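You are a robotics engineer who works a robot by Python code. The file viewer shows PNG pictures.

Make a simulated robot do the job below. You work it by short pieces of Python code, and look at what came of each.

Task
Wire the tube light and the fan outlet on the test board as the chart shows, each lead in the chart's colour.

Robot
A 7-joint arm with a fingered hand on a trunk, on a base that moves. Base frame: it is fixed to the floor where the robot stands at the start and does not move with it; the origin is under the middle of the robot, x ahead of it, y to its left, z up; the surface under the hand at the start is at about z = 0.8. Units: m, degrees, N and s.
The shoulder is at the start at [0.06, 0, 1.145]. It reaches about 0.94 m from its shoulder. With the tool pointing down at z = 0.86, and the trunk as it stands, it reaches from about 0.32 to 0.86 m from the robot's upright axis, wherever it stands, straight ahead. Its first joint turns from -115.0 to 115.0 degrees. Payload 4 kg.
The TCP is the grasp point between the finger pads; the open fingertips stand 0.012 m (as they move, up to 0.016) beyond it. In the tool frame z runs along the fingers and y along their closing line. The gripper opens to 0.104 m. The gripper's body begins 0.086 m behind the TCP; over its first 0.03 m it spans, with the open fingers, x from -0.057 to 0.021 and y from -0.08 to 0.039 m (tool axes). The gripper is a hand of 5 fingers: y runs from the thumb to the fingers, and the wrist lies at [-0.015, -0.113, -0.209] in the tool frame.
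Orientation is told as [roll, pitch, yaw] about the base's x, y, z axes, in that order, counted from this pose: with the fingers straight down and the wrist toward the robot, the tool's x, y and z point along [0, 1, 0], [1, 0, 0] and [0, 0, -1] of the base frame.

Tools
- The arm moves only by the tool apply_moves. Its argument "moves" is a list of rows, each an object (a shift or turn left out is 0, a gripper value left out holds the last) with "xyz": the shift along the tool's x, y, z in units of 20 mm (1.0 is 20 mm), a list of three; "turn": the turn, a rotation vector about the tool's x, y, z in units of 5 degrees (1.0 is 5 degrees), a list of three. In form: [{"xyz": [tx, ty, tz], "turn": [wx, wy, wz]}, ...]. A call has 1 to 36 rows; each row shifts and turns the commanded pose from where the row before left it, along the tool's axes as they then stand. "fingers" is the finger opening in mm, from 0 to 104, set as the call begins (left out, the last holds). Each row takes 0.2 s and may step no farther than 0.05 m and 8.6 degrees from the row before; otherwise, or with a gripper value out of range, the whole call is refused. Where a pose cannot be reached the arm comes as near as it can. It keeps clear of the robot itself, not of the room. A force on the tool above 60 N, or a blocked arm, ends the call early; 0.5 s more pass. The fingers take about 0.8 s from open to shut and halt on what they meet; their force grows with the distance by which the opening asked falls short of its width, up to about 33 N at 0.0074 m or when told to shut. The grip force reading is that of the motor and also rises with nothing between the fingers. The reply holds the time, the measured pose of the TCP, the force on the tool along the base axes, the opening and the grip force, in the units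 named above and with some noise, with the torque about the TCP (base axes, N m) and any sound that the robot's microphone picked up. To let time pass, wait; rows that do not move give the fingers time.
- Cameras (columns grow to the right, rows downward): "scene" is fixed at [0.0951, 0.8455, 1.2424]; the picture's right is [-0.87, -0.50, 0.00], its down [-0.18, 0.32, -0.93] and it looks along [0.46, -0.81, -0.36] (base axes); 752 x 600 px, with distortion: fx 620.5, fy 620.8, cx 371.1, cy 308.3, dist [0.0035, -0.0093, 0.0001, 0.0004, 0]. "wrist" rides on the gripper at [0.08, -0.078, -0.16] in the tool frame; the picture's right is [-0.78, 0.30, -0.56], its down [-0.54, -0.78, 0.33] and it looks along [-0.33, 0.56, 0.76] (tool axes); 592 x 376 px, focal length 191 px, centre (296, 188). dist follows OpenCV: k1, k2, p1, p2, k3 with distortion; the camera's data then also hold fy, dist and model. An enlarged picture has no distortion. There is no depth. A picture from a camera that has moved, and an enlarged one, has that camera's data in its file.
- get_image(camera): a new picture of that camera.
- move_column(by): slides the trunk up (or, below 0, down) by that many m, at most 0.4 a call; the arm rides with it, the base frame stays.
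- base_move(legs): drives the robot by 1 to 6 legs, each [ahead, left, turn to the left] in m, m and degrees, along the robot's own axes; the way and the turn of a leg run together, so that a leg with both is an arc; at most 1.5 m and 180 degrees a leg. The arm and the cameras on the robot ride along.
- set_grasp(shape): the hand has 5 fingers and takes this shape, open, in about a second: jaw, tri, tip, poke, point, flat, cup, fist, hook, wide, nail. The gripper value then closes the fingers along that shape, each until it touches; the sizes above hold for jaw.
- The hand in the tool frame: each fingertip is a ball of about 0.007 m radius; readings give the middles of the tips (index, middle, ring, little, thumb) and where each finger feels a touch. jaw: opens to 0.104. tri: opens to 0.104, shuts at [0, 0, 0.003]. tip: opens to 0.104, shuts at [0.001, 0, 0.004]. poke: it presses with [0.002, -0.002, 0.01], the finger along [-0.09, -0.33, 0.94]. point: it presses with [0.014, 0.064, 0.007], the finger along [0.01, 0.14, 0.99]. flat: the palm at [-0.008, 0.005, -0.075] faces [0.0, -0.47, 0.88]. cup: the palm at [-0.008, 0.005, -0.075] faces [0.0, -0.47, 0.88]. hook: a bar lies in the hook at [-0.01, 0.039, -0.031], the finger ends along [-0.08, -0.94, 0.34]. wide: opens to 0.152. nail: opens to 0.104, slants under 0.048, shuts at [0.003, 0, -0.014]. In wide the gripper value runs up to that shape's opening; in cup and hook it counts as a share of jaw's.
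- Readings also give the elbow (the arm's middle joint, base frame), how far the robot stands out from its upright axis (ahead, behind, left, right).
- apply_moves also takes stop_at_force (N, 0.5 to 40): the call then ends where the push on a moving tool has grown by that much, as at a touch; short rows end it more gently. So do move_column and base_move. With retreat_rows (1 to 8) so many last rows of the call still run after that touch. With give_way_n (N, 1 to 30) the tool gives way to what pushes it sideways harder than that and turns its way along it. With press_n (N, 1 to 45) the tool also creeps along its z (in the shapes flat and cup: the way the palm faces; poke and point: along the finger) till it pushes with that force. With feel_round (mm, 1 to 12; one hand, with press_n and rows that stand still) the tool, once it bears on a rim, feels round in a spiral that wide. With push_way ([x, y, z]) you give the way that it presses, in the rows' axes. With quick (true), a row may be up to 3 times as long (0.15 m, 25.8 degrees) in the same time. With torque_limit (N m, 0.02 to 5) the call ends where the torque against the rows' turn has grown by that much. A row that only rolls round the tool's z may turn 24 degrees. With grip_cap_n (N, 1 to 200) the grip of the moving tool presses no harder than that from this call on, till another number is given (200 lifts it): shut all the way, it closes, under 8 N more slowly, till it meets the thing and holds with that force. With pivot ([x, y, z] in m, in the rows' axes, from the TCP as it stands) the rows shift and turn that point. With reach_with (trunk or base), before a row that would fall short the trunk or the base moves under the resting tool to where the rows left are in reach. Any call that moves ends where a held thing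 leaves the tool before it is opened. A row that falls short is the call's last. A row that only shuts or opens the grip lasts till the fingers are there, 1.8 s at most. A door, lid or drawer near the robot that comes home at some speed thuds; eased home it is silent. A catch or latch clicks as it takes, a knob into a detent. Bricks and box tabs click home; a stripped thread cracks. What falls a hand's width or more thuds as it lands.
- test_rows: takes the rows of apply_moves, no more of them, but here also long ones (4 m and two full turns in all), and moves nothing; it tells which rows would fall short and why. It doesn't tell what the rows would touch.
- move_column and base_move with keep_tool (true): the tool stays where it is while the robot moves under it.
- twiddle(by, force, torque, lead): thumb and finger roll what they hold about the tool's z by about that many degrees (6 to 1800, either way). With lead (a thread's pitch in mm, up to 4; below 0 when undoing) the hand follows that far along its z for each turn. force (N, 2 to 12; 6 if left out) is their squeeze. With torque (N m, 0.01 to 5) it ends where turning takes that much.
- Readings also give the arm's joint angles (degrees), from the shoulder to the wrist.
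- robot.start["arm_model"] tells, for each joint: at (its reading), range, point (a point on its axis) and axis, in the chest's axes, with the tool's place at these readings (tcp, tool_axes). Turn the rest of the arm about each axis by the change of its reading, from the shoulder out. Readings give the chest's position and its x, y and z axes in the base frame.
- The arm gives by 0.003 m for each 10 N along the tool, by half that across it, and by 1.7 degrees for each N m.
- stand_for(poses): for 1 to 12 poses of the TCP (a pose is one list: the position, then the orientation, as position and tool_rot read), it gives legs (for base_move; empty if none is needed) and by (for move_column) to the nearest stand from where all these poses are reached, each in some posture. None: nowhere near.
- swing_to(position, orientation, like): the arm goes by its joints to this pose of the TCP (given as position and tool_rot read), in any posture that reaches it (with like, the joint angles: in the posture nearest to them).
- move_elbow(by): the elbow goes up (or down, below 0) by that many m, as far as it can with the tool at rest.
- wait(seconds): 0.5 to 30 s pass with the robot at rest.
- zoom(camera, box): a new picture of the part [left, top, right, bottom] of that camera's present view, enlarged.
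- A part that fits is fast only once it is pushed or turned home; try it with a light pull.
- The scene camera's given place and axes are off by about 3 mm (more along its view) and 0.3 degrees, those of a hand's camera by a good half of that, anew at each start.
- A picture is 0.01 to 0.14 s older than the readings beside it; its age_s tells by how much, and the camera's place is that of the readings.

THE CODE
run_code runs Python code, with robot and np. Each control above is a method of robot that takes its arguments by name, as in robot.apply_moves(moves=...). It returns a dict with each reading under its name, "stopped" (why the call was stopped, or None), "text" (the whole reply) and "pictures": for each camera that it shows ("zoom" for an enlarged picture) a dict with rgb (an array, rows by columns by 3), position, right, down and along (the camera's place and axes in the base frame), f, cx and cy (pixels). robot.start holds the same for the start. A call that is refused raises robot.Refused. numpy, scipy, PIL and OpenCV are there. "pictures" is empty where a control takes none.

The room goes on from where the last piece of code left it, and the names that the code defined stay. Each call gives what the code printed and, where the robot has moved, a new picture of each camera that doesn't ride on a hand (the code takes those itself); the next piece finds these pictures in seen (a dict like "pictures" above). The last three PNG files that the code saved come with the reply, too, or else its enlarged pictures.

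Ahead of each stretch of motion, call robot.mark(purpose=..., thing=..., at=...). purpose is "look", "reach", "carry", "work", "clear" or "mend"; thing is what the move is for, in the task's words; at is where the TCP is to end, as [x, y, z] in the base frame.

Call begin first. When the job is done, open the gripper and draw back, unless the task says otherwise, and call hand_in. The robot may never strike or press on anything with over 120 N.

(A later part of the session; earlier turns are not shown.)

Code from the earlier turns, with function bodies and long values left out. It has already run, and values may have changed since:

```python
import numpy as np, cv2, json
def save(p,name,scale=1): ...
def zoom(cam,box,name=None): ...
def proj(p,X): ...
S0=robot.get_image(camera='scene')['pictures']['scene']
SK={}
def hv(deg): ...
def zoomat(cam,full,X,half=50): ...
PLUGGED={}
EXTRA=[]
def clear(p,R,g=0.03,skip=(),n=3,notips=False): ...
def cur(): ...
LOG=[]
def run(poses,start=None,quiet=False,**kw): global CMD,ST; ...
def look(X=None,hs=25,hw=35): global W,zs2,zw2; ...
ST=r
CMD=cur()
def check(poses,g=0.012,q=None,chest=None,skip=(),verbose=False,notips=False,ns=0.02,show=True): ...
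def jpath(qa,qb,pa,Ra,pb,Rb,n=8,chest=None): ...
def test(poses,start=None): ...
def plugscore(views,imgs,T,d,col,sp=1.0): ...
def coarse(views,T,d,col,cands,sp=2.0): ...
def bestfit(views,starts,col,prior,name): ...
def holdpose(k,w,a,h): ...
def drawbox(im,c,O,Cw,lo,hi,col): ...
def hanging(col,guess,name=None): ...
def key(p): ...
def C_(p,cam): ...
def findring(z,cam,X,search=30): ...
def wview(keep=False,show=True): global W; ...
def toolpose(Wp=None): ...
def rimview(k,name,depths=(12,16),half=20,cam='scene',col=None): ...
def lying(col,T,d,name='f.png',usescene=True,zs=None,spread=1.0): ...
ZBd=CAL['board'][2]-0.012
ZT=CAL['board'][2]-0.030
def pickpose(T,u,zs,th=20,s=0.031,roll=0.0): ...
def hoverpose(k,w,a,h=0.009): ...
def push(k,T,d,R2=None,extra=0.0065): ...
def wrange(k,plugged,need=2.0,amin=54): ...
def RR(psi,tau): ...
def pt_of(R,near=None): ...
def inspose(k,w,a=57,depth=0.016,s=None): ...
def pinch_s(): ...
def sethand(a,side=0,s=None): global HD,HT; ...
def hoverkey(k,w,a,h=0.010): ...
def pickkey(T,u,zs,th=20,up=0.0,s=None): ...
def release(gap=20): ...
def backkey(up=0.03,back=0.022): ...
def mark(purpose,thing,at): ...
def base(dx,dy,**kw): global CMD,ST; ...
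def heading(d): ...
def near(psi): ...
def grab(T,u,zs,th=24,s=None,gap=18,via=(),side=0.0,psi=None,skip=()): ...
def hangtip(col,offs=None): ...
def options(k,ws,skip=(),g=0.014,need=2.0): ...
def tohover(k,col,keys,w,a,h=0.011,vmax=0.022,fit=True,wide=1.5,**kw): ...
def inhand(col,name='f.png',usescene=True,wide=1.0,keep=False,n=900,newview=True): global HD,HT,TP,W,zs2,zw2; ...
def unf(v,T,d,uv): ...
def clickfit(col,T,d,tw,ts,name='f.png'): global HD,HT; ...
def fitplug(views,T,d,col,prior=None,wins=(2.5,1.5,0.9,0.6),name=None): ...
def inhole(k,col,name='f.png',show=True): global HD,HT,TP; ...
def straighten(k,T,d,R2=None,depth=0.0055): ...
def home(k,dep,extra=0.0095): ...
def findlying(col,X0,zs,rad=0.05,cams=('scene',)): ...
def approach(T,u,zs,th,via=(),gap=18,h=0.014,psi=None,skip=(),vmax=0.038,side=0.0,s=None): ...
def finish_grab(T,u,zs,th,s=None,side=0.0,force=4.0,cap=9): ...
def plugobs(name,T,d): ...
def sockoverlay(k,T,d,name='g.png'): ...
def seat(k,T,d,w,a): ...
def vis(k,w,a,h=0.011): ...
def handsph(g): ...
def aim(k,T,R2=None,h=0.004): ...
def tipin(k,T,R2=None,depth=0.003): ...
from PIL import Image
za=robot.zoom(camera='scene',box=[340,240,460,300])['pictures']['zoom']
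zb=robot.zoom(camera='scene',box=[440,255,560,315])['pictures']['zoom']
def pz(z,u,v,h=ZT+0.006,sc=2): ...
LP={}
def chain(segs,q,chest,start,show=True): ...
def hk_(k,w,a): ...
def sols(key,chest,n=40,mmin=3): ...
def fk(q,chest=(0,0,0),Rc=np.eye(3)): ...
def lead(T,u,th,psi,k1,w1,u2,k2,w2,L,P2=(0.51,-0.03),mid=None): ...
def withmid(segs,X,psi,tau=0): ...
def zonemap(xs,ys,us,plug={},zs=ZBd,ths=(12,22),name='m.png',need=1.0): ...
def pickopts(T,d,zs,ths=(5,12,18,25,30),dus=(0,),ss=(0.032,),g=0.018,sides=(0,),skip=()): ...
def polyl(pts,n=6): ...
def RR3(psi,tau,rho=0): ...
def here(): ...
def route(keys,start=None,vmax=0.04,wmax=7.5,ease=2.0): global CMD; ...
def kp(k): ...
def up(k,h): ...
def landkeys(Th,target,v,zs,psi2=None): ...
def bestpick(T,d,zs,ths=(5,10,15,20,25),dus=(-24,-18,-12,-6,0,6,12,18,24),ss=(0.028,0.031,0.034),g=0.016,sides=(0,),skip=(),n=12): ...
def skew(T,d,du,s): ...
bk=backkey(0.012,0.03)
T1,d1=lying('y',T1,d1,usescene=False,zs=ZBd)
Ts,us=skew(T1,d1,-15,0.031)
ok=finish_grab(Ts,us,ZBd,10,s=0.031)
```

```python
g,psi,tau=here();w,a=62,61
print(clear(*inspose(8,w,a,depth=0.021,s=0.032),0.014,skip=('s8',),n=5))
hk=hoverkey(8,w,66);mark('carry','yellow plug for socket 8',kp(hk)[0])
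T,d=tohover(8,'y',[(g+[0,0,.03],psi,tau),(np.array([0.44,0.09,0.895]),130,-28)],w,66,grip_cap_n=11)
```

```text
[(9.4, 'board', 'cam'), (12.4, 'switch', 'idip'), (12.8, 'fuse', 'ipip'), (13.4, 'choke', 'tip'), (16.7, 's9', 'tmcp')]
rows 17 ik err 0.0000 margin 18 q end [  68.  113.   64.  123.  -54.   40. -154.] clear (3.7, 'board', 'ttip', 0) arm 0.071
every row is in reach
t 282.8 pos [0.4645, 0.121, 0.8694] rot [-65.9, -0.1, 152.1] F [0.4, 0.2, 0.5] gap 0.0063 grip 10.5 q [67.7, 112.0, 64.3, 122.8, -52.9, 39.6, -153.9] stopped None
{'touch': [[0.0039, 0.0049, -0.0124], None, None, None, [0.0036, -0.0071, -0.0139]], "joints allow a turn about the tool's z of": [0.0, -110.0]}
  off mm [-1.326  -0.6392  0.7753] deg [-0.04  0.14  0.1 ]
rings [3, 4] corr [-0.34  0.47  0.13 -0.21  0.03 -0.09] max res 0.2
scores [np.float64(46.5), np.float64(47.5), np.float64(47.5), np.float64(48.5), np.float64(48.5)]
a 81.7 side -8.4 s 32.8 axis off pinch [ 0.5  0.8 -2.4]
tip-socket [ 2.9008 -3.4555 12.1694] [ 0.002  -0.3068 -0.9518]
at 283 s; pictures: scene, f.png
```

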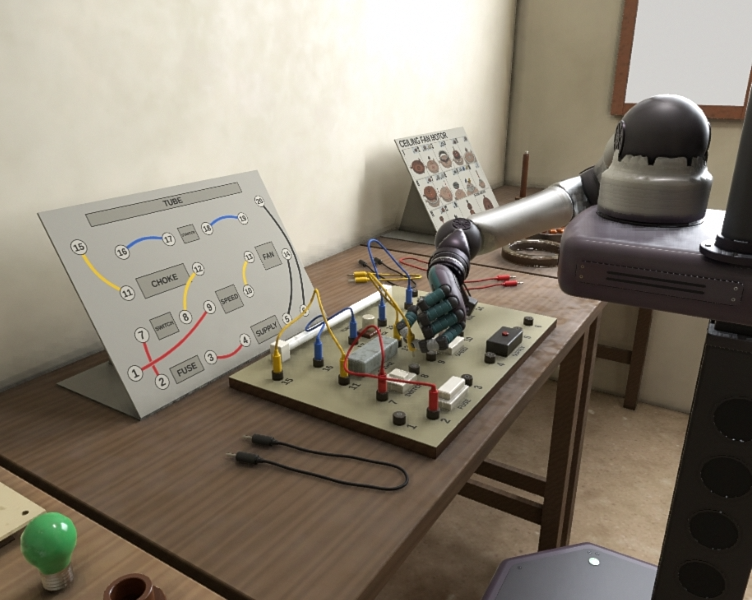

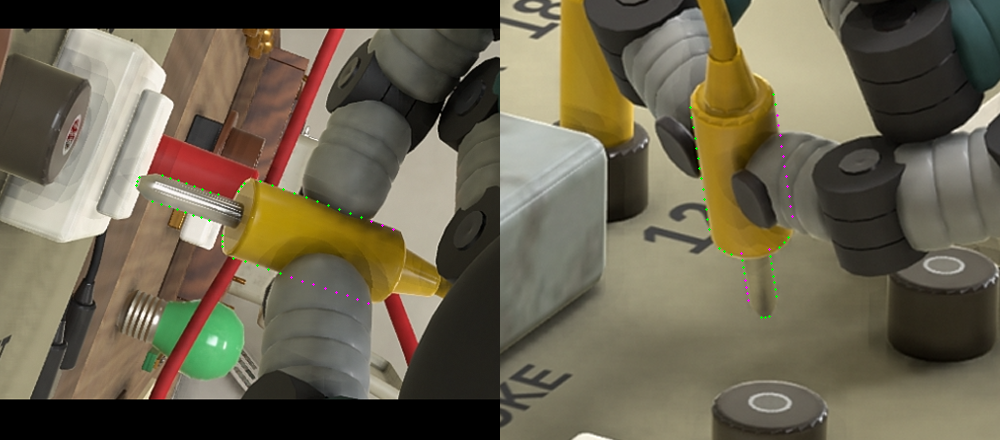

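```python
mark('work','yellow plug into socket 8',inspose(8,w,a,s=pinch_s())[0])
r=tipin(8,T,depth=0.004)
T,d=inhole(8,'y')
```

```text
t 284.7 pos [0.4627, 0.1256, 0.8575] rot [-65.7, -0.1, 152.0] F [-0.2, -0.4, 0.5] gap 0.0061 grip 11.1 q [67.0, 112.3, 62.4, 122.2, -53.0, 38.1, -155.3] stopped stopped in row 6: the force on the tool changed by as much as was asked; the commanded pose now lies on the row's line, as far along as the tool got
{'touch': [[0.0021, 0.0049, -0.0125], None, None, None, [0.004, -0.006, -0.0145]], "joints allow a turn about the tool's z of": [0.0, -110.0], 'stopped in row 6': "the force on the tool changed by as much as was asked; the commanded pose now lies on the row's line, as far along as the tool got"}
  off mm [-0.0182  0.5353  4.1332] deg [-0.22  0.23  0.  ]
depth -0.3 lean [ 0.024 -0.334] a 82.5 s 32.4
at 285 s; pictures: scene, f.png
```

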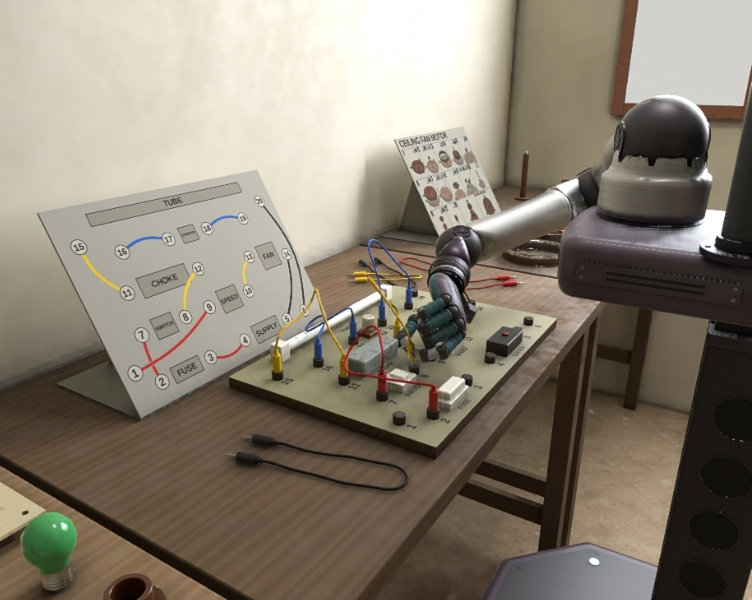

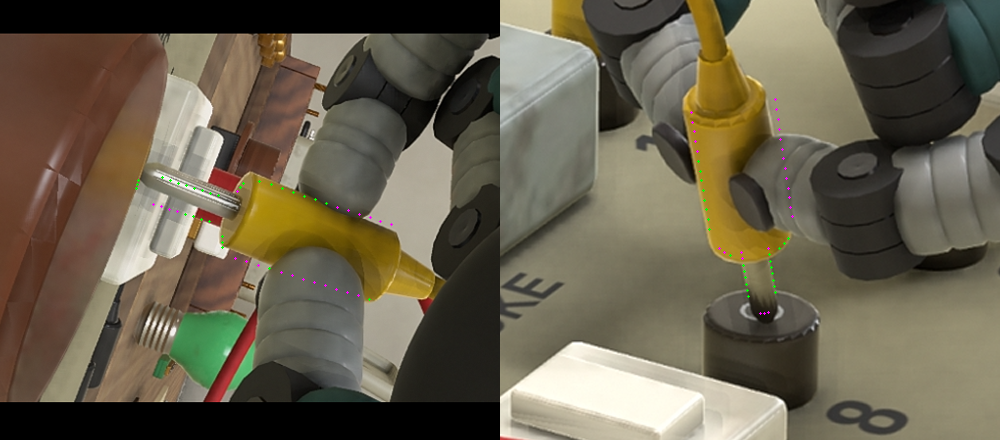

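```python
T,d=inhand('y',wide=1.0);print('tip-socket',(T-SK[8])*1000,d)
z=zoomat('scene',S0,SK[8]+[0,0,0.004],half=12);save(z,'a.png')
print(clear(*cur(),0.014,n=4))
print([ (l['wrist_force']) for l in LOG[-2:]])
```

```text
rings [4] corr [-1.09  0.09  0.1  -0.04 -0.17 -0.13] max res 0.2
scores [np.float64(43.9), np.float64(45.2), np.float64(45.2), np.float64(45.8), np.float64(44.3)]
a 82.3 side -5.6 s 32.0 axis off pinch [ 0.3  1.2 -1.5]
tip-socket [-2.2955  2.5373 -0.0498] [-0.0473 -0.2974 -0.9536]
[(14.3, 's10', 'cam'), (14.5, 'board', 'cam'), (18.5, 'switch', 'itip'), (21.1, 'fuse', 'ipip')]
[[0.4, 0.2, 0.5], [-0.2, -0.4, 0.5]]
at 285 s; pictures: f.png, a.png
```

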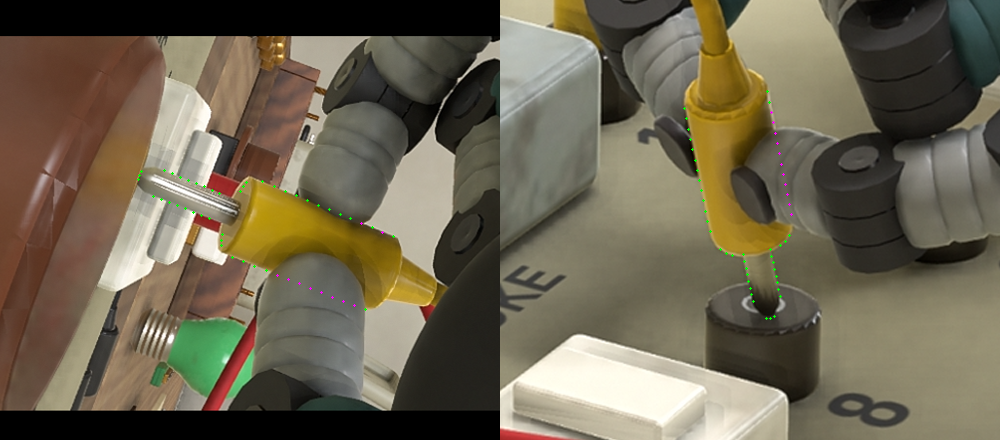

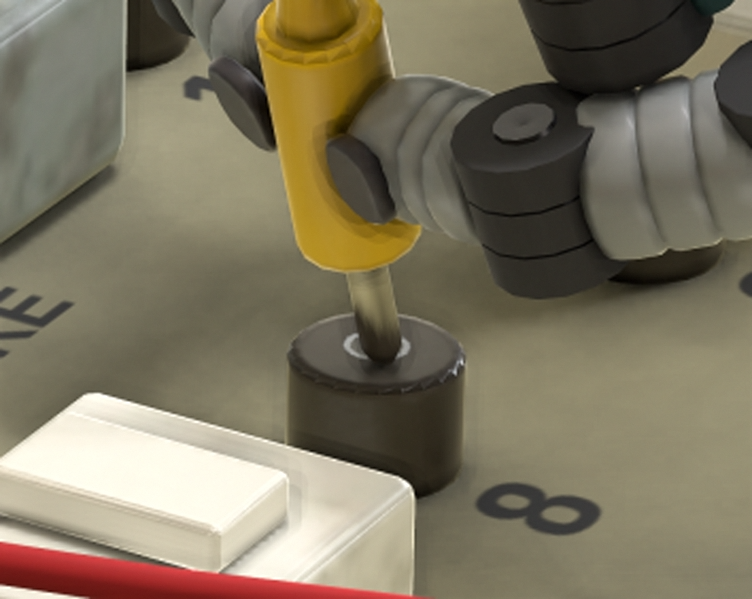

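```python
def retip(k,e,depth=0.004):
    p0,Rc=cur();Rc=CMD[1];e=np.r_[e[:2],0]
    return run([(p0+[0,0,0.002]-0.5*e,Rc),(p0+[0,0,0.002]-e,Rc),(p0+[0,0,0.001]-e,Rc),(p0-[0,0,0.001]-e,Rc),(p0-[0,0,depth]-e,Rc)],stop_at_force=2.5)
mark('mend','yellow plug into socket 8',cur()[0]+[0.002,-0.0026,-0.003])
r=retip(8,np.array([-0.0019,0.0026]))
T,d=inhand('y',wide=0.7);print('tip-socket',(T-SK[8])*1000,d)
z=zoomat('scene',S0,SK[8]+[0,0,0.004],half=12);save(z,'a.png')
```

```text
t 286.7 pos [0.4643, 0.1231, 0.8539] rot [-65.7, -0.1, 152.1] F [-0.4, 0.1, 3.4] gap 0.006 grip 10.9 q [67.5, 112.6, 62.3, 121.6, -52.7, 38.9, -156.2] stopped stopped in row 5: the force on the tool changed by as much as was asked; the commanded pose now lies on the row's line, as far along as the tool got
{'touch': [[0.0023, 0.0051, -0.0125], None, None, None, [0.0037, -0.0062, -0.0139]], "joints allow a turn about the tool's z of": [0.0, -110.0], 'stopped in row 5': "the force on the tool changed by as much as was asked; the commanded pose now lies on the row's line, as far along as the tool got"}
  off mm [-0.3  0.1  0.4] deg [-0.   0.   0.1]
rings [4] corr [-0.06 -0.14 -0.1   0.05 -0.01 -0.01] max res 0.0
scores [np.float64(39.1), np.float64(39.1), np.float64(39.0), np.float64(39.0), np.float64(39.1)]
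a 80.1 side -4.0 s 32.3 axis off pinch [ 0.3  1.3 -1.2]
tip-socket [-1.3604  1.9052 -3.5814] [-0.0549 -0.2488 -0.967 ]
at 287 s; pictures: scene, f.png, a.png
```

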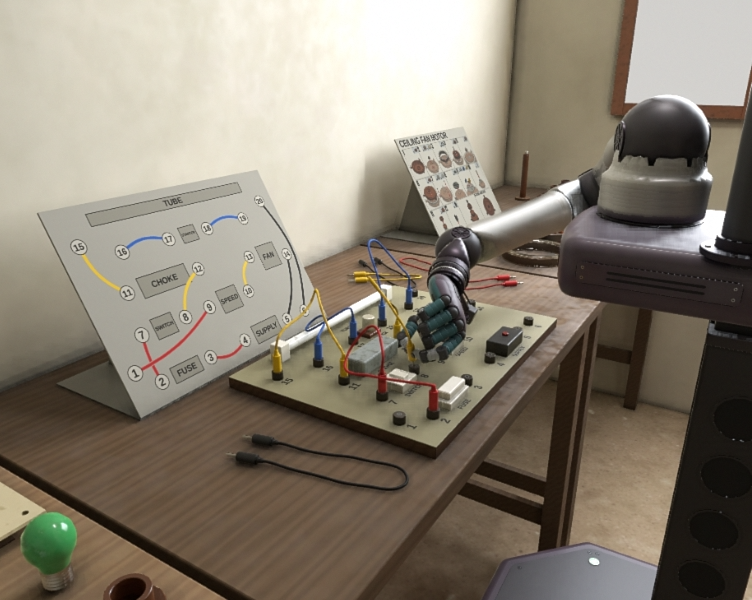

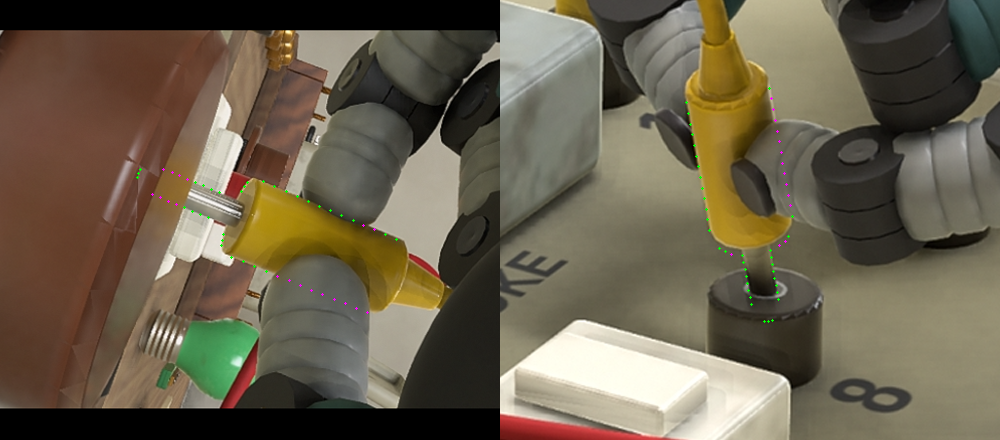

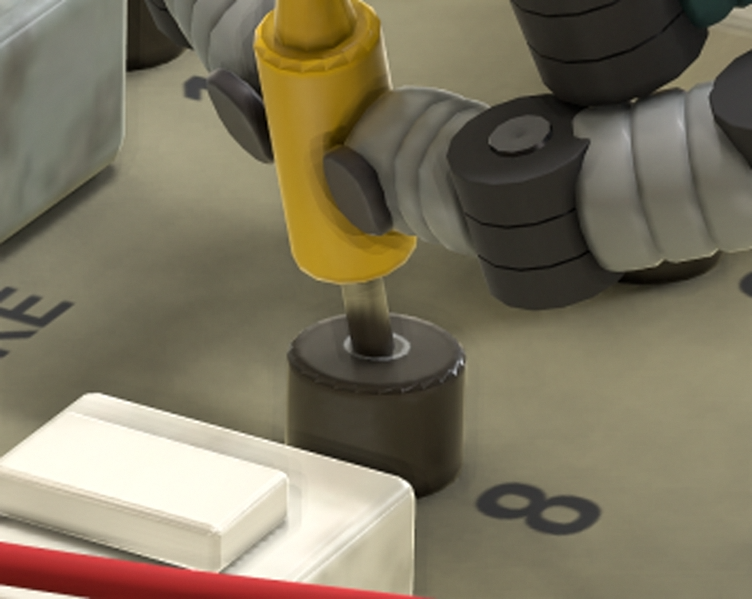

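```python
s_=pinch_s();p_,R_=cur();g_=p_+R_@(HT-s_*HD);d=SK[8]+[0.0002,0.0004,0]-g_;d/=np.linalg.norm(d);T=g_+s_*d;HT,HD=R_.T@(T-p_),R_.T@d
print(d,(T-SK[8])*1000)
mark('work','yellow plug into socket 8',inspose(8,w,a,s=pinch_s())[0])
ok=seat(8,T,d,w,a)
if ok: PLUGGED[8]='y'
save(zoomat('scene',S0,[0.48,0.08,0.87],half=60),'a.png')
```

```text
[-0.025  -0.2927 -0.9559] [ 0.1062 -0.6993 -3.5897]
t 289.8 pos [0.4618, 0.1137, 0.8402] rot [-61.5, -0.1, 152.0] F [0.8, 0.3, 13.5] gap 0.004 grip 27.7 q [65.8, 109.8, 61.2, 121.1, -53.2, 38.1, -153.2] stopped None
{'touch': [[0.0041, 0.0051, -0.0093], None, None, None, [0.0052, -0.0059, -0.0099]], "joints allow a turn about the tool's z of": [0.0, -110.0], 'heard': 'snap'}
SNAP clear [(10.9, 'board', 'cam')]
at 290 s; pictures: scene, a.png
```

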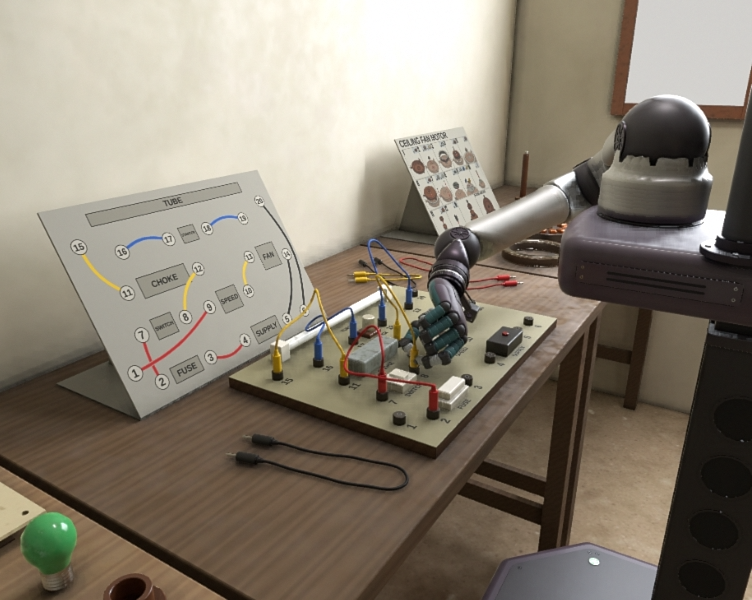

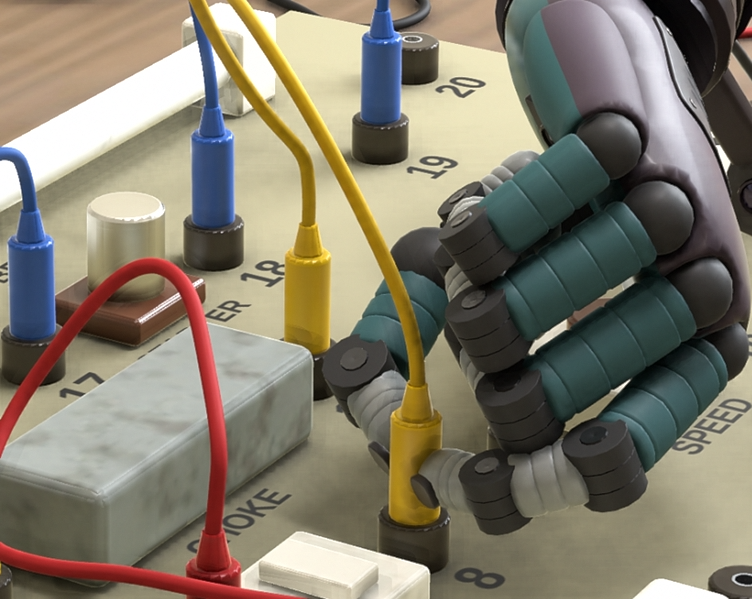

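```python
EXTRA.append(('r72',polyl([[0.382,0.203,0.868],[0.49,0.24,0.862],[0.505,0.235,0.885],[0.475,0.205,0.92],[0.462,0.194,0.90],[0.462,0.194,0.87]]),0.003))
EXTRA.append(('y128',polyl([[0.458,0.104,0.865],[0.462,0.108,0.895],[0.495,0.118,0.945],[0.515,0.10,0.945],[0.525,0.04,0.89],[0.525,0.032,0.865]]),0.003))
def drawextra(name,box):
    z=zoom('scene',box);c=C_(z,'scene');im=np.ascontiguousarray(z['rgb']).copy()
    for nm,X,rad in EXTRA:
        for u_ in proj(c,np.atleast_2d(X)): cv2.circle(im,(int(u_[0]),int(u_[1])),2,(0,255,0),-1)
    Image.fromarray(im).save(name)
drawextra('a.png',[260,225,500,430])
B=list(PLUGGED);sethand(80,0,0.034)
print(3,wrange(3,B));print(4,wrange(4,B+[3]));print(1,wrange(1,B+[3,4]));print(9,wrange(9,B+[3,4,1]))
print(13,wrange(13,B+[3,4,1,9]));print(10,wrange(10,B+[3,4,1,9,13]));print('10 first',wrange(10,B+[3,4,1,9]));print('13 second',wrange(13,B+[3,4,1,9,10]))
print([(w_,vis(3,w_,64)) for w_ in(-120,-110,-100,-90,-80,-70,-60,-50)])
```

```text
3 -120:58 -110:58 -100:58 -90:58 -80:62 -70:70 -60:70 40:70 50:66 60:58 70:62 80:62 90:62 100:62 110:62 120:58
4 -100:54 -90:54 70:58 80:62 90:62 100:58 110:58
1 -110:66 -100:66 -90:66 -80:70 -70:70 -60:70 40:54
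9 70:58 80:58 90:58
13 -110:54 -90:62 -80:62 -70:54 -60:54 -50:62 -40:66 -30:66 -20:66 -10:66 0:62 10:62 20:62 30:66 40:66 50:66 60:66 70:66 80:66 90:66 100:66 110:62
10 -110:58 -100:58 -90:54 -80:58 -70:58 -60:58 -50:58 -40:54 20:66 30:62 40:62 50:62 60:58 70:62 80:66 90:62
10 first -110:58 -100:58 -90:54 -80:58 -70:58 -60:58 -50:58 -40:54 20:66 30:62 40:62 50:62 60:58 70:62 80:66 90:62 100:62 110:58
13 second -110:54 -90:62 40:66 50:66 60:66 70:66 80:66 90:66 100:66 110:62
[(-120, (np.float64(8.5), 'tmcp')), (-110, (np.float64(-11.2), 'wr3')), (-100, (np.float64(-14.2), 'wr3')), (-90, (np.float64(5.2), 'wr1')), (-80, (np.float64(6.2), 'back3')), (-70, (np.float64(8.9), 'back2')), (-60, (np.float64(10.8), 'back1')), (-50, (np.float64(8.5), 'back1'))]
at 290 s; pictures: a.png
```

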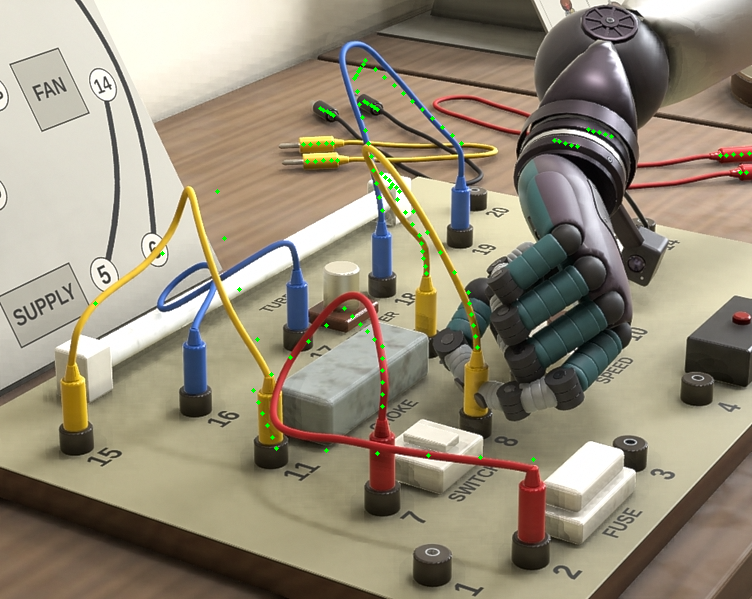

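```python
print('3 with 4 plugged',wrange(3,B+[4]));print('4 first',wrange(4,B))
old=dict(PLUGGED);PLUGGED[4]='r'
for w_ in(60,80,100,110,120,130,140): print(w_,[clear(*inspose(3,w_,a_,depth=0.019,s=0.035),0.014,skip=('s3',),n=1)[0] for a_ in(52,58)])
PLUGGED.pop(4)
z=zoom('scene',[200,400,440,520]);save(z,'a.png');c=C_(z,'scene');print(z['rgb'].shape)
```

```text
3 with 4 plugged -120:58 -110:58 -100:58 -90:58 -80:62 -70:70 -60:70 40:70 80:54 90:54
4 first -130:62 -100:66 -90:70 -80:70 -70:70 -60:70 -50:70 70:58 80:62 90:62 100:58 110:58
60 [(-2.2, 'P4', 'tbase'), (-9.2, 'P4', 'tbase')]
80 [(6.1, 'P4', 'tbase'), (-0.1, 'P4', 'back2')]
100 [(2.4, 'P4', 'back1'), (-5.9, 'P4', 'back1')]
110 [(2.1, 'P4', 'back1'), (-5.6, 'P4', 'back1')]
120 [(-1.8, 'P4', 'imcp'), (-6.4, 'P4', 'imcp')]
130 [(-8.6, 'y128', 'wr2'), (-11.0, 'y128', 'wr2')]
140 [(-22.9, 'y128', 'wr2'), (-21.9, 'y128', 'wr2')]
(599, 752, 3)
at 290 s; pictures: a.png
```

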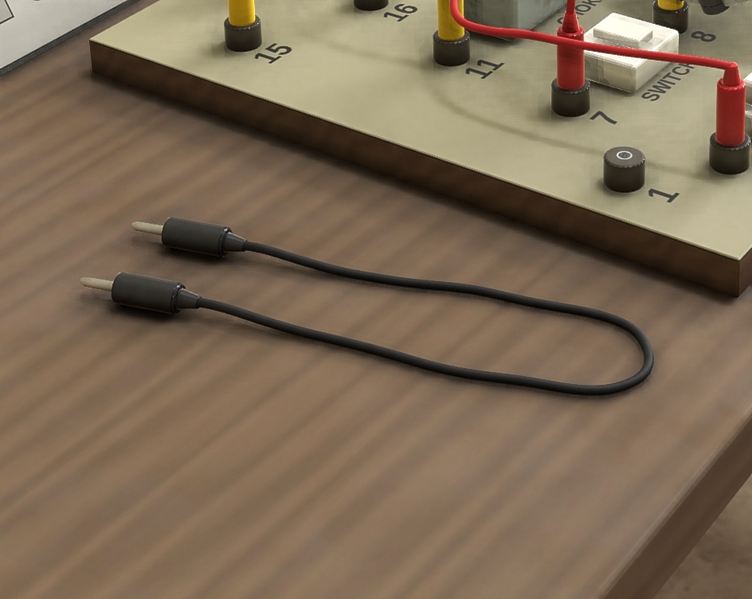

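```python
zonemap(np.arange(0.30,0.50,0.005),np.arange(-0.06,0.16,0.005),list(range(160,280,10)),{9:'r'},ths=(0,8,16,24))
print(9,wrange(9,B));options(9,[50,60,65,70,75,80,90]);print([vis(9,w_,62) for w_ in(60,70,80)])
```

```text
u 160 area cm2 79 best (0.325,0.040) tol 30 mm
u 170 area cm2 83 best (0.325,0.040) tol 30 mm
u 180 area cm2 87 best (0.325,0.055) tol 30 mm
u 190 area cm2 85 best (0.325,0.065) tol 27 mm
u 200 area cm2 85 best (0.320,0.050) tol 25 mm
u 210 area cm2 90 best (0.325,0.080) tol 25 mm
u 220 area cm2 87 best (0.325,0.080) tol 28 mm
u 230 area cm2 83 best (0.325,0.080) tol 28 mm
u 240 area cm2 81 best (0.325,0.075) tol 29 mm
u 250 area cm2 75 best (0.325,0.070) tol 27 mm
u 260 area cm2 75 best (0.325,0.060) tol 25 mm
u 270 area cm2 74 best (0.325,0.055) tol 27 mm
9 40:62 50:62 60:62 70:58 80:58 90:58
9 w 50 final a 63 (3.8, 'knob', 'tprox') tip-in a 68 (5.6, 'board', 'cam')
9 w 60 final a 63 (4.3, 'board', 'cam') tip-in a 68 (5.6, 'board', 'cam')
9 w 65 final a 62 (3.2, 'fan', 'cam') tip-in a 67 (4.1, 'fan', 'cam')
9 w 70 final a 60 (3.7, 'fan', 'cam') tip-in a 65 (3.3, 'fan', 'cam')
9 w 75 final a 59 (4.6, 'fan', 'cam') tip-in a 64 (5.8, 'fan', 'cam')
9 w 80 final a 59 (4.6, 'fan', 'cam') tip-in a 64 (5.8, 'fan', 'cam')
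9 w 90 final a 59 (2.8, 'barch', 'wr3') tip-in a 65 (3.4, 'barch', 'wr3')
[(np.float64(12.2), 'idip'), (np.float64(13.3), 'itip'), (np.float64(14.5), 'itip')]
at 290 s; pictures: m.png
```

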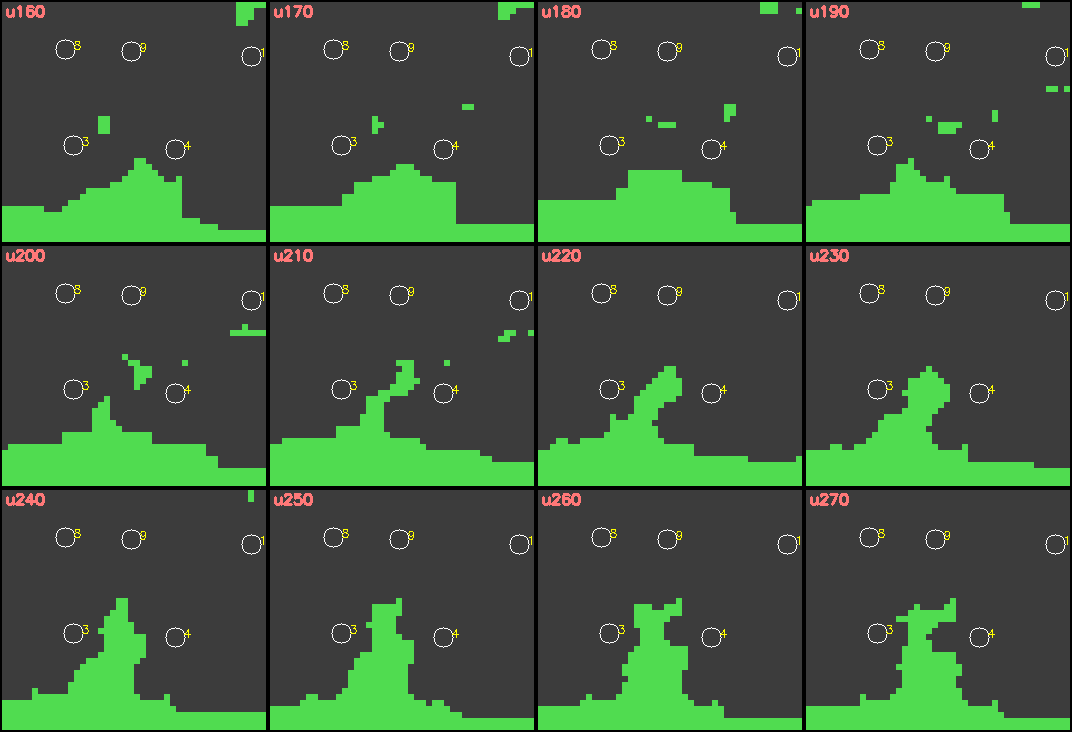

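```python
EXTRA[:]=[e for e in EXTRA if e[0]!='rRnf']
T1,d1=LP['rRnf'];u=heading(d1);g,psi,tau=here()
pickopts(T1,d1,ZT,ths=(12,18),ss=(0.033,))
bk=backkey(0.012,0.03);mark('clear','yellow lead 12-8',kp(bk)[0]);release(18)
via=[backkey(0.012,0.03),(np.array([0.435,0.03,0.905]),149,-48),(np.array([0.455,-0.17,0.915]),141,-15),(np.array([0.495,-0.37,0.885]),132,12)]
mark('reach','red lead for 1-9',kp(pickkey(T1,u,ZT,17,s=0.033))[0])
r=approach(T1,u,ZT,17,via=via,side=-0.0015,s=0.033,h=0.016,skip=('P8',))
if r: wview();T1,d1=lying('r',T1,d1,usescene=False,zs=ZT,spread=1.5)
```

```text
s 0.033 du 0 side 0 th 12 [(-8.7, 'rRnn', 'idip'), (53.4, 'rRff', 'ldip'), (60.9, 'rRfn', 'ldip')]
s 0.033 du 0 side 0 th 18 [(-8.6, 'rRnn', 'idip'), (51.0, 'rRff', 'ldip'), (57.9, 'rRfn', 'ldip')]
rows 18 ik err 0.0001 margin 18 q end [  64.   81.   49.   68.  -50.   95. -136.] clear (4.6, 'rRnn', 'idip', 17) arm 0.074
every row is in reach
t 295.2 pos [0.502, -0.4205, 0.808] rot [16.7, -0.1, 130.3] F [0.7, -0.4, -0.4] gap 0.0185 grip 0.0 q [64.7, 81.2, 48.5, 68.0, -49.3, 94.8, -136.6] stopped None
{"joints allow a turn about the tool's z of": [200.0, -50.0]}
  off mm [-0.9047 -1.1828 -1.5146] deg [ 0.27 -0.16 -0.09]
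rings [5, 6, 10, 13, 14, 20] corr [-0.15 -0.09 -1.26  0.02  0.15 -0.95] max res 0.5
scores [np.float64(32.5), np.float64(32.5), np.float64(32.5), np.float64(32.5), np.float64(32.5)]
tip [ 0.479  -0.4398  0.8062] u 220.7 slope -0.0 at30 [ 0.5018 -0.4203  0.8062]
at 295 s; pictures: scene, f.png
```

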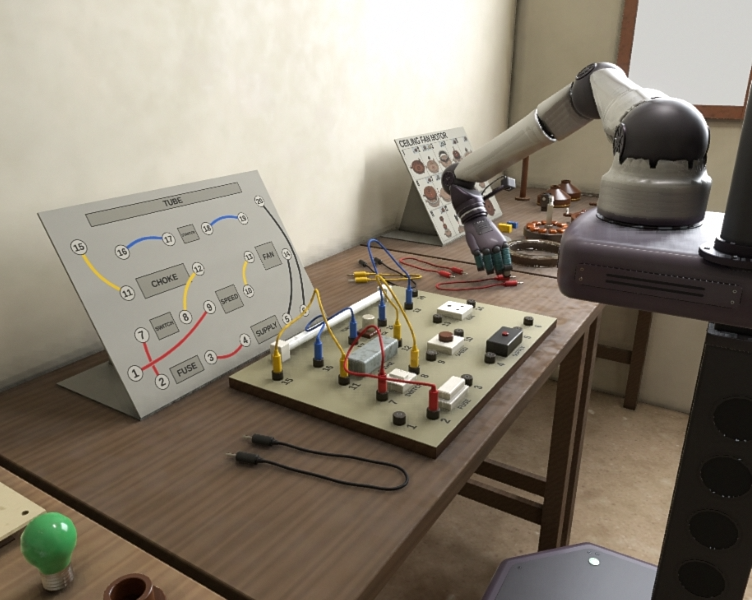

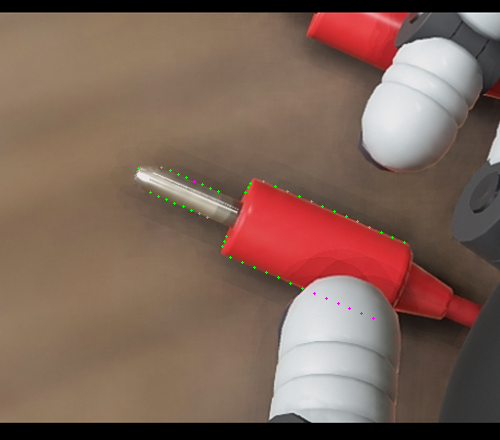

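```python
def plen(P): P=np.array(P);return np.linalg.norm(np.diff(P,axis=0),axis=1).sum()
h_=ZT+0.003
Pn=[pz(zb,*v,h_) for v in[(678,517),(500,545),(250,562),(0,585)]]+[pz(za,*v,h_) for v in[(1225,783),(1207,805),(1225,830)]]+[pz(zb,*v,h_) for v in[(0,643),(150,657),(500,635),(765,590)]]
Pf=[pz(za,*v,h_) for v in[(1226,623),(1080,600),(900,545),(770,505),(750,480),(790,457),(880,450),(1000,475),(1200,550),(1375,578)]]
print(plen(Pn),plen(Pf),np.linalg.norm(SK[1]-SK[9]))
if plen(Pn)>0.27:
    ok=finish_grab(T1,heading(d1),ZT,17,s=0.033,side=-0.002,force=5);print(ok)
    look(hs=35,hw=70)
```

```text
0.30660783074055525 0.2845169088262146 0.191637678967368
pads over surface 7.2 mm touch stop [None, None, None, None, [-0.0019, -0.0174, -0.0073]]
gap 0.007 grip 6.2 F [0.3, -0.2, 2.9] touch [[0.0018, 0.0063, -0.0123], None, None, None, [0.0031, -0.0066, -0.0145]]
True
at 299 s; pictures: scene, z1.png, z2.png
```

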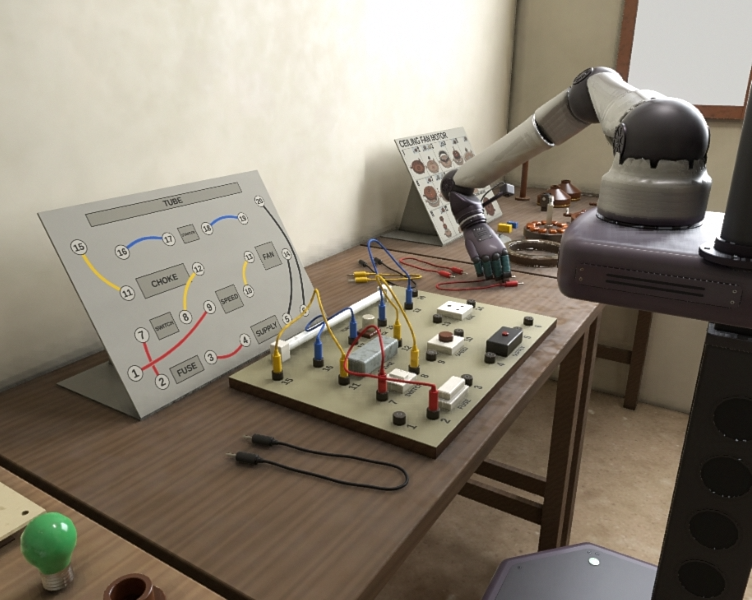

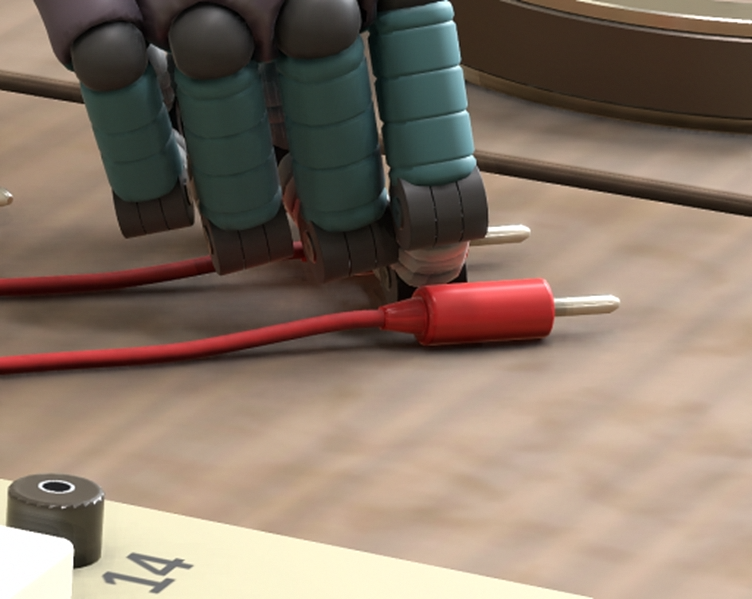

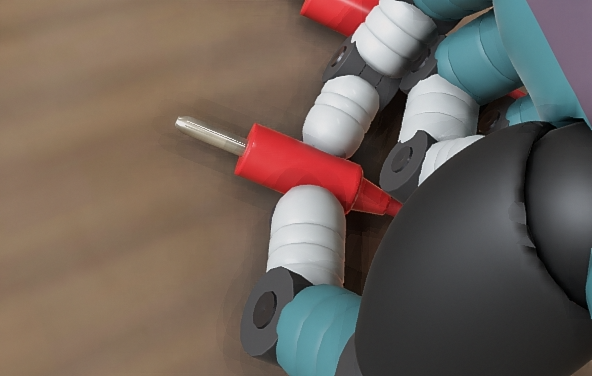

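```python
EXTRA[:]=[e for e in EXTRA if e[0]!='rRnn']
g,psi,tau=here()
ks=[(g+[0,0,0.03],psi,tau),(np.array([0.495,-0.42,0.96]),psi+2,0),(np.array([0.475,-0.41,1.13]),psi+6,-25,4),(np.array([0.42,-0.25,1.18]),143,-36,10),(np.array([0.352,-0.018,1.165]),149,-40,14)]
poses=route(ks,vmax=0.032,ease=3);q=check(poses,ns=0);mark('carry','red lead for 1-9',poses[-1][0])
sethand(80,0,0.034);hk=hoverkey(9,58,66)
chain([('in',[(np.array([0.345,-0.02,1.12]),149,-40,14),(np.array([0.385,0.0,1.04]),149,-42,12),up(hk,0.03),hk])],q,np.array(ST['chest position']),poses[-1])
if test(poses):
    r=run(poses,grip_cap_n=11)
    Th=hangtip('r',offs=[0.352,0.045,0.89])
```

```text
rows 27 ik err 0.0047 margin 0 q end [ 108.   60.  138.  136.   -0.   72. -127.] clear (5.1, 'table', 'ttip', 0) arm 0.132
   in 9 err 0.000 margin 0 j7 dq 15 [  73.  100.   58.  125.  -33.   36. -172.]
every row is in reach
t 305.0 pos [0.3526, -0.0122, 1.1557] rot [-39.9, 14.2, 149.2] F [-0.2, 0.0, -0.6] gap 0.0052 grip 4.9 q [97.8, 69.9, 139.3, 136.2, -9.6, 73.9, -113.5] stopped None
{'touch': [[0.002, 0.0037, -0.0127], None, None, None, [0.0035, -0.007, -0.013]], "joints allow a turn about the tool's z of": [70.0, -40.0]}
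  off mm [-3.8073 -0.3195 -1.8288] deg [-0.19 -0.12  0.18]
hang guess [0.366 0.059 0.904] 16.9
scores [np.float64(29.2), np.float64(28.2)]
hanging tip [0.3645 0.0521 0.876 ] [-0.0276 -0.0253 -0.9993] from pinch [ 0.0125  0.0701 -0.289 ]
at 307 s; pictures: scene, h.png
```

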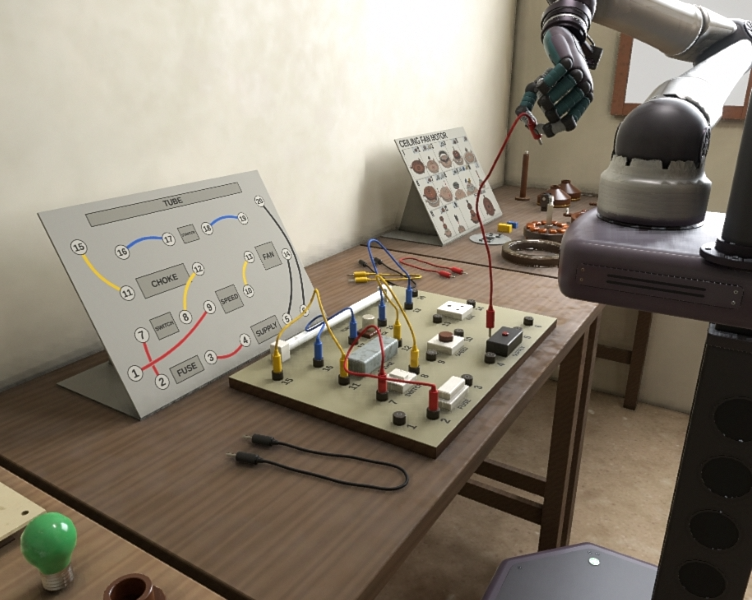

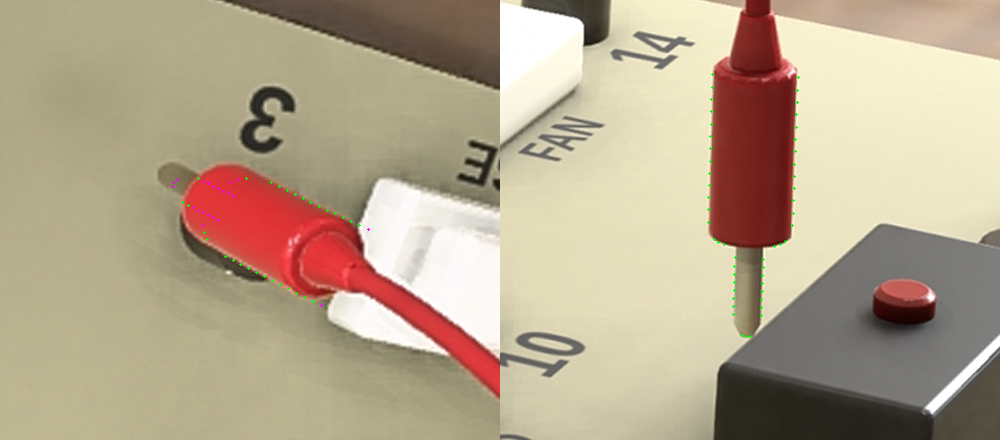

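```python
w,a=58,62
lk=landkeys(Th,[0.352,0.040],35,ZBd)
hk=hoverkey(9,w,66);mark('carry','red plug for socket 9',kp(hk)[0])
mid=(np.array([0.425,0.03,0.935]),148,-53,6)
poses=route(lk+[mid],vmax=0.022,ease=2.5);check(poses,ns=0)
if test(poses): r=run(poses)
save(zoomat('scene',S0,[0.42,0.07,0.87],half=75),'a.png')
W=robot.get_image(camera='wrist')['pictures']['wrist'];Image.fromarray(W['rgb']).resize((1184,752),Image.LANCZOS).save('b.png')
```

```text
rows 15 ik err 0.0001 margin 7 q end [  78.   88.   73.  138.  -49.   40. -139.] clear (83.5, 'y128', 'tip', 14) arm 0.181
every row is in reach
t 310.8 pos [0.4259, 0.0392, 0.9285] rot [-53.0, 6.0, 148.2] F [-0.1, 0.1, 0.4] gap 0.0048 grip 5.1 q [80.9, 94.0, 75.0, 139.3, -55.1, 44.8, -133.9] stopped None
{'touch': [[0.0015, 0.0037, -0.0109], None, None, None, [0.0031, -0.0064, -0.0129]], "joints allow a turn about the tool's z of": [40.0, -80.0]}
  off mm [-3.3399  1.2515 -0.8844] deg [ 0.  -0.   0.2]
at 311 s; pictures: scene, a.png, b.png
```

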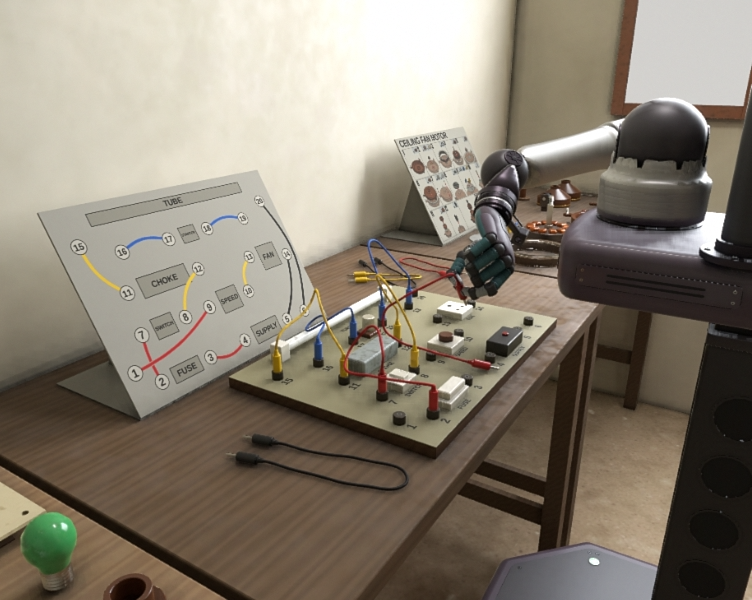

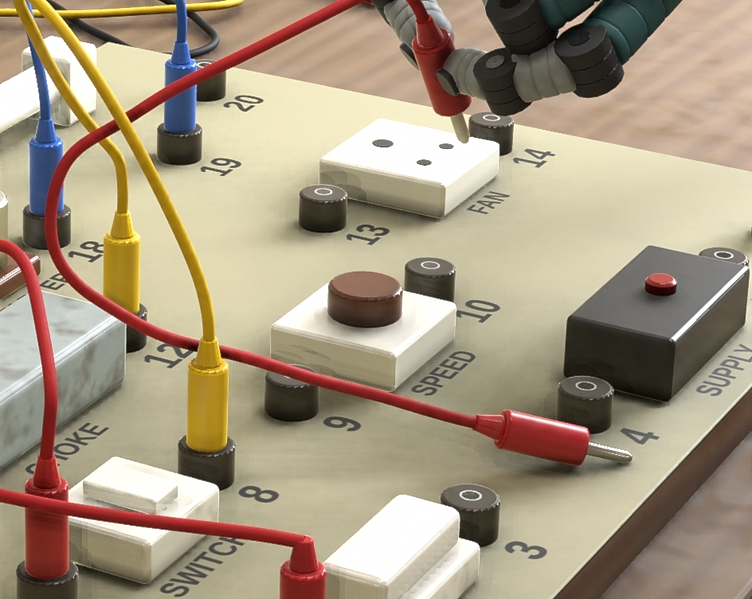

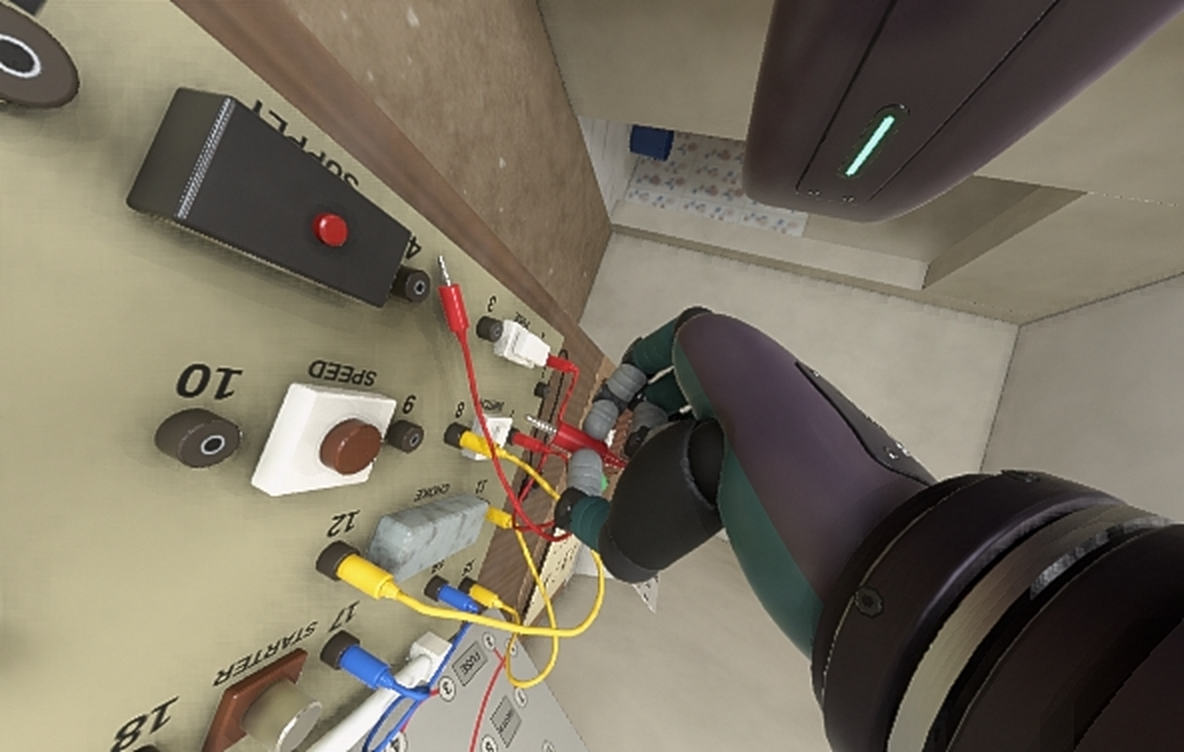

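```python
T1,d1=findlying('r',[0.385,0.055],ZBd,0.03)
hk=hoverkey(9,w,66)
poses=route([(hk[0]+[-0.018,-0.012,0.016],hk[1],hk[2]+2,1),hk],vmax=0.018,ease=2.5);check(poses,ns=0)
if test(poses):
    r=run(poses);T,d=inhand('r',wide=1.5);print('tip-socket',(T-SK[9])*1000,d)
save(zoomat('scene',S0,[0.45,0.08,0.85],half=65),'a.png');T1,d1=findlying('r',[0.39,0.06],ZBd,0.03)
```

```text
found [0.3775 0.043  0.8242] 180 11.9
rows 7 ik err 0.0001 margin 14 q end [  81.  114.   64.  125.  -55.   47. -155.] clear (22.4, 'P12', 'tip', 6) arm 0.084
every row is in reach
t 312.8 pos [0.4618, 0.0675, 0.8689] rot [-65.7, 0.1, 148.2] F [0.6, 0.0, -0.4] gap 0.005 grip 5.3 q [81.7, 113.0, 63.6, 125.7, -54.8, 47.0, -154.9] stopped None
{'touch': [[0.0029, 0.0027, -0.0125], None, None, None, [0.0029, -0.007, -0.0128]], "joints allow a turn about the tool's z of": [0.0, -100.0]}
  off mm [-2.7171  1.9068 -0.9543] deg [-0.31  0.07  0.2 ]
rings [10] corr [-0.06  1.27 -0.14 -0.15 -0.03 -0.08] max res 0.1
scores [np.float64(31.8), np.float64(35.8), np.float64(34.0), np.float64(35.1), np.float64(33.1)]
a 79.0 side -0.5 s 34.3 axis off pinch [0.  1.5 0.1]
tip-socket [-3.3986  2.854   8.828 ] [-0.1104 -0.2016 -0.9732]
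found [0.4185 0.042  0.8242] 104 9.3
at 313 s; pictures: scene, f.png, a.png
```

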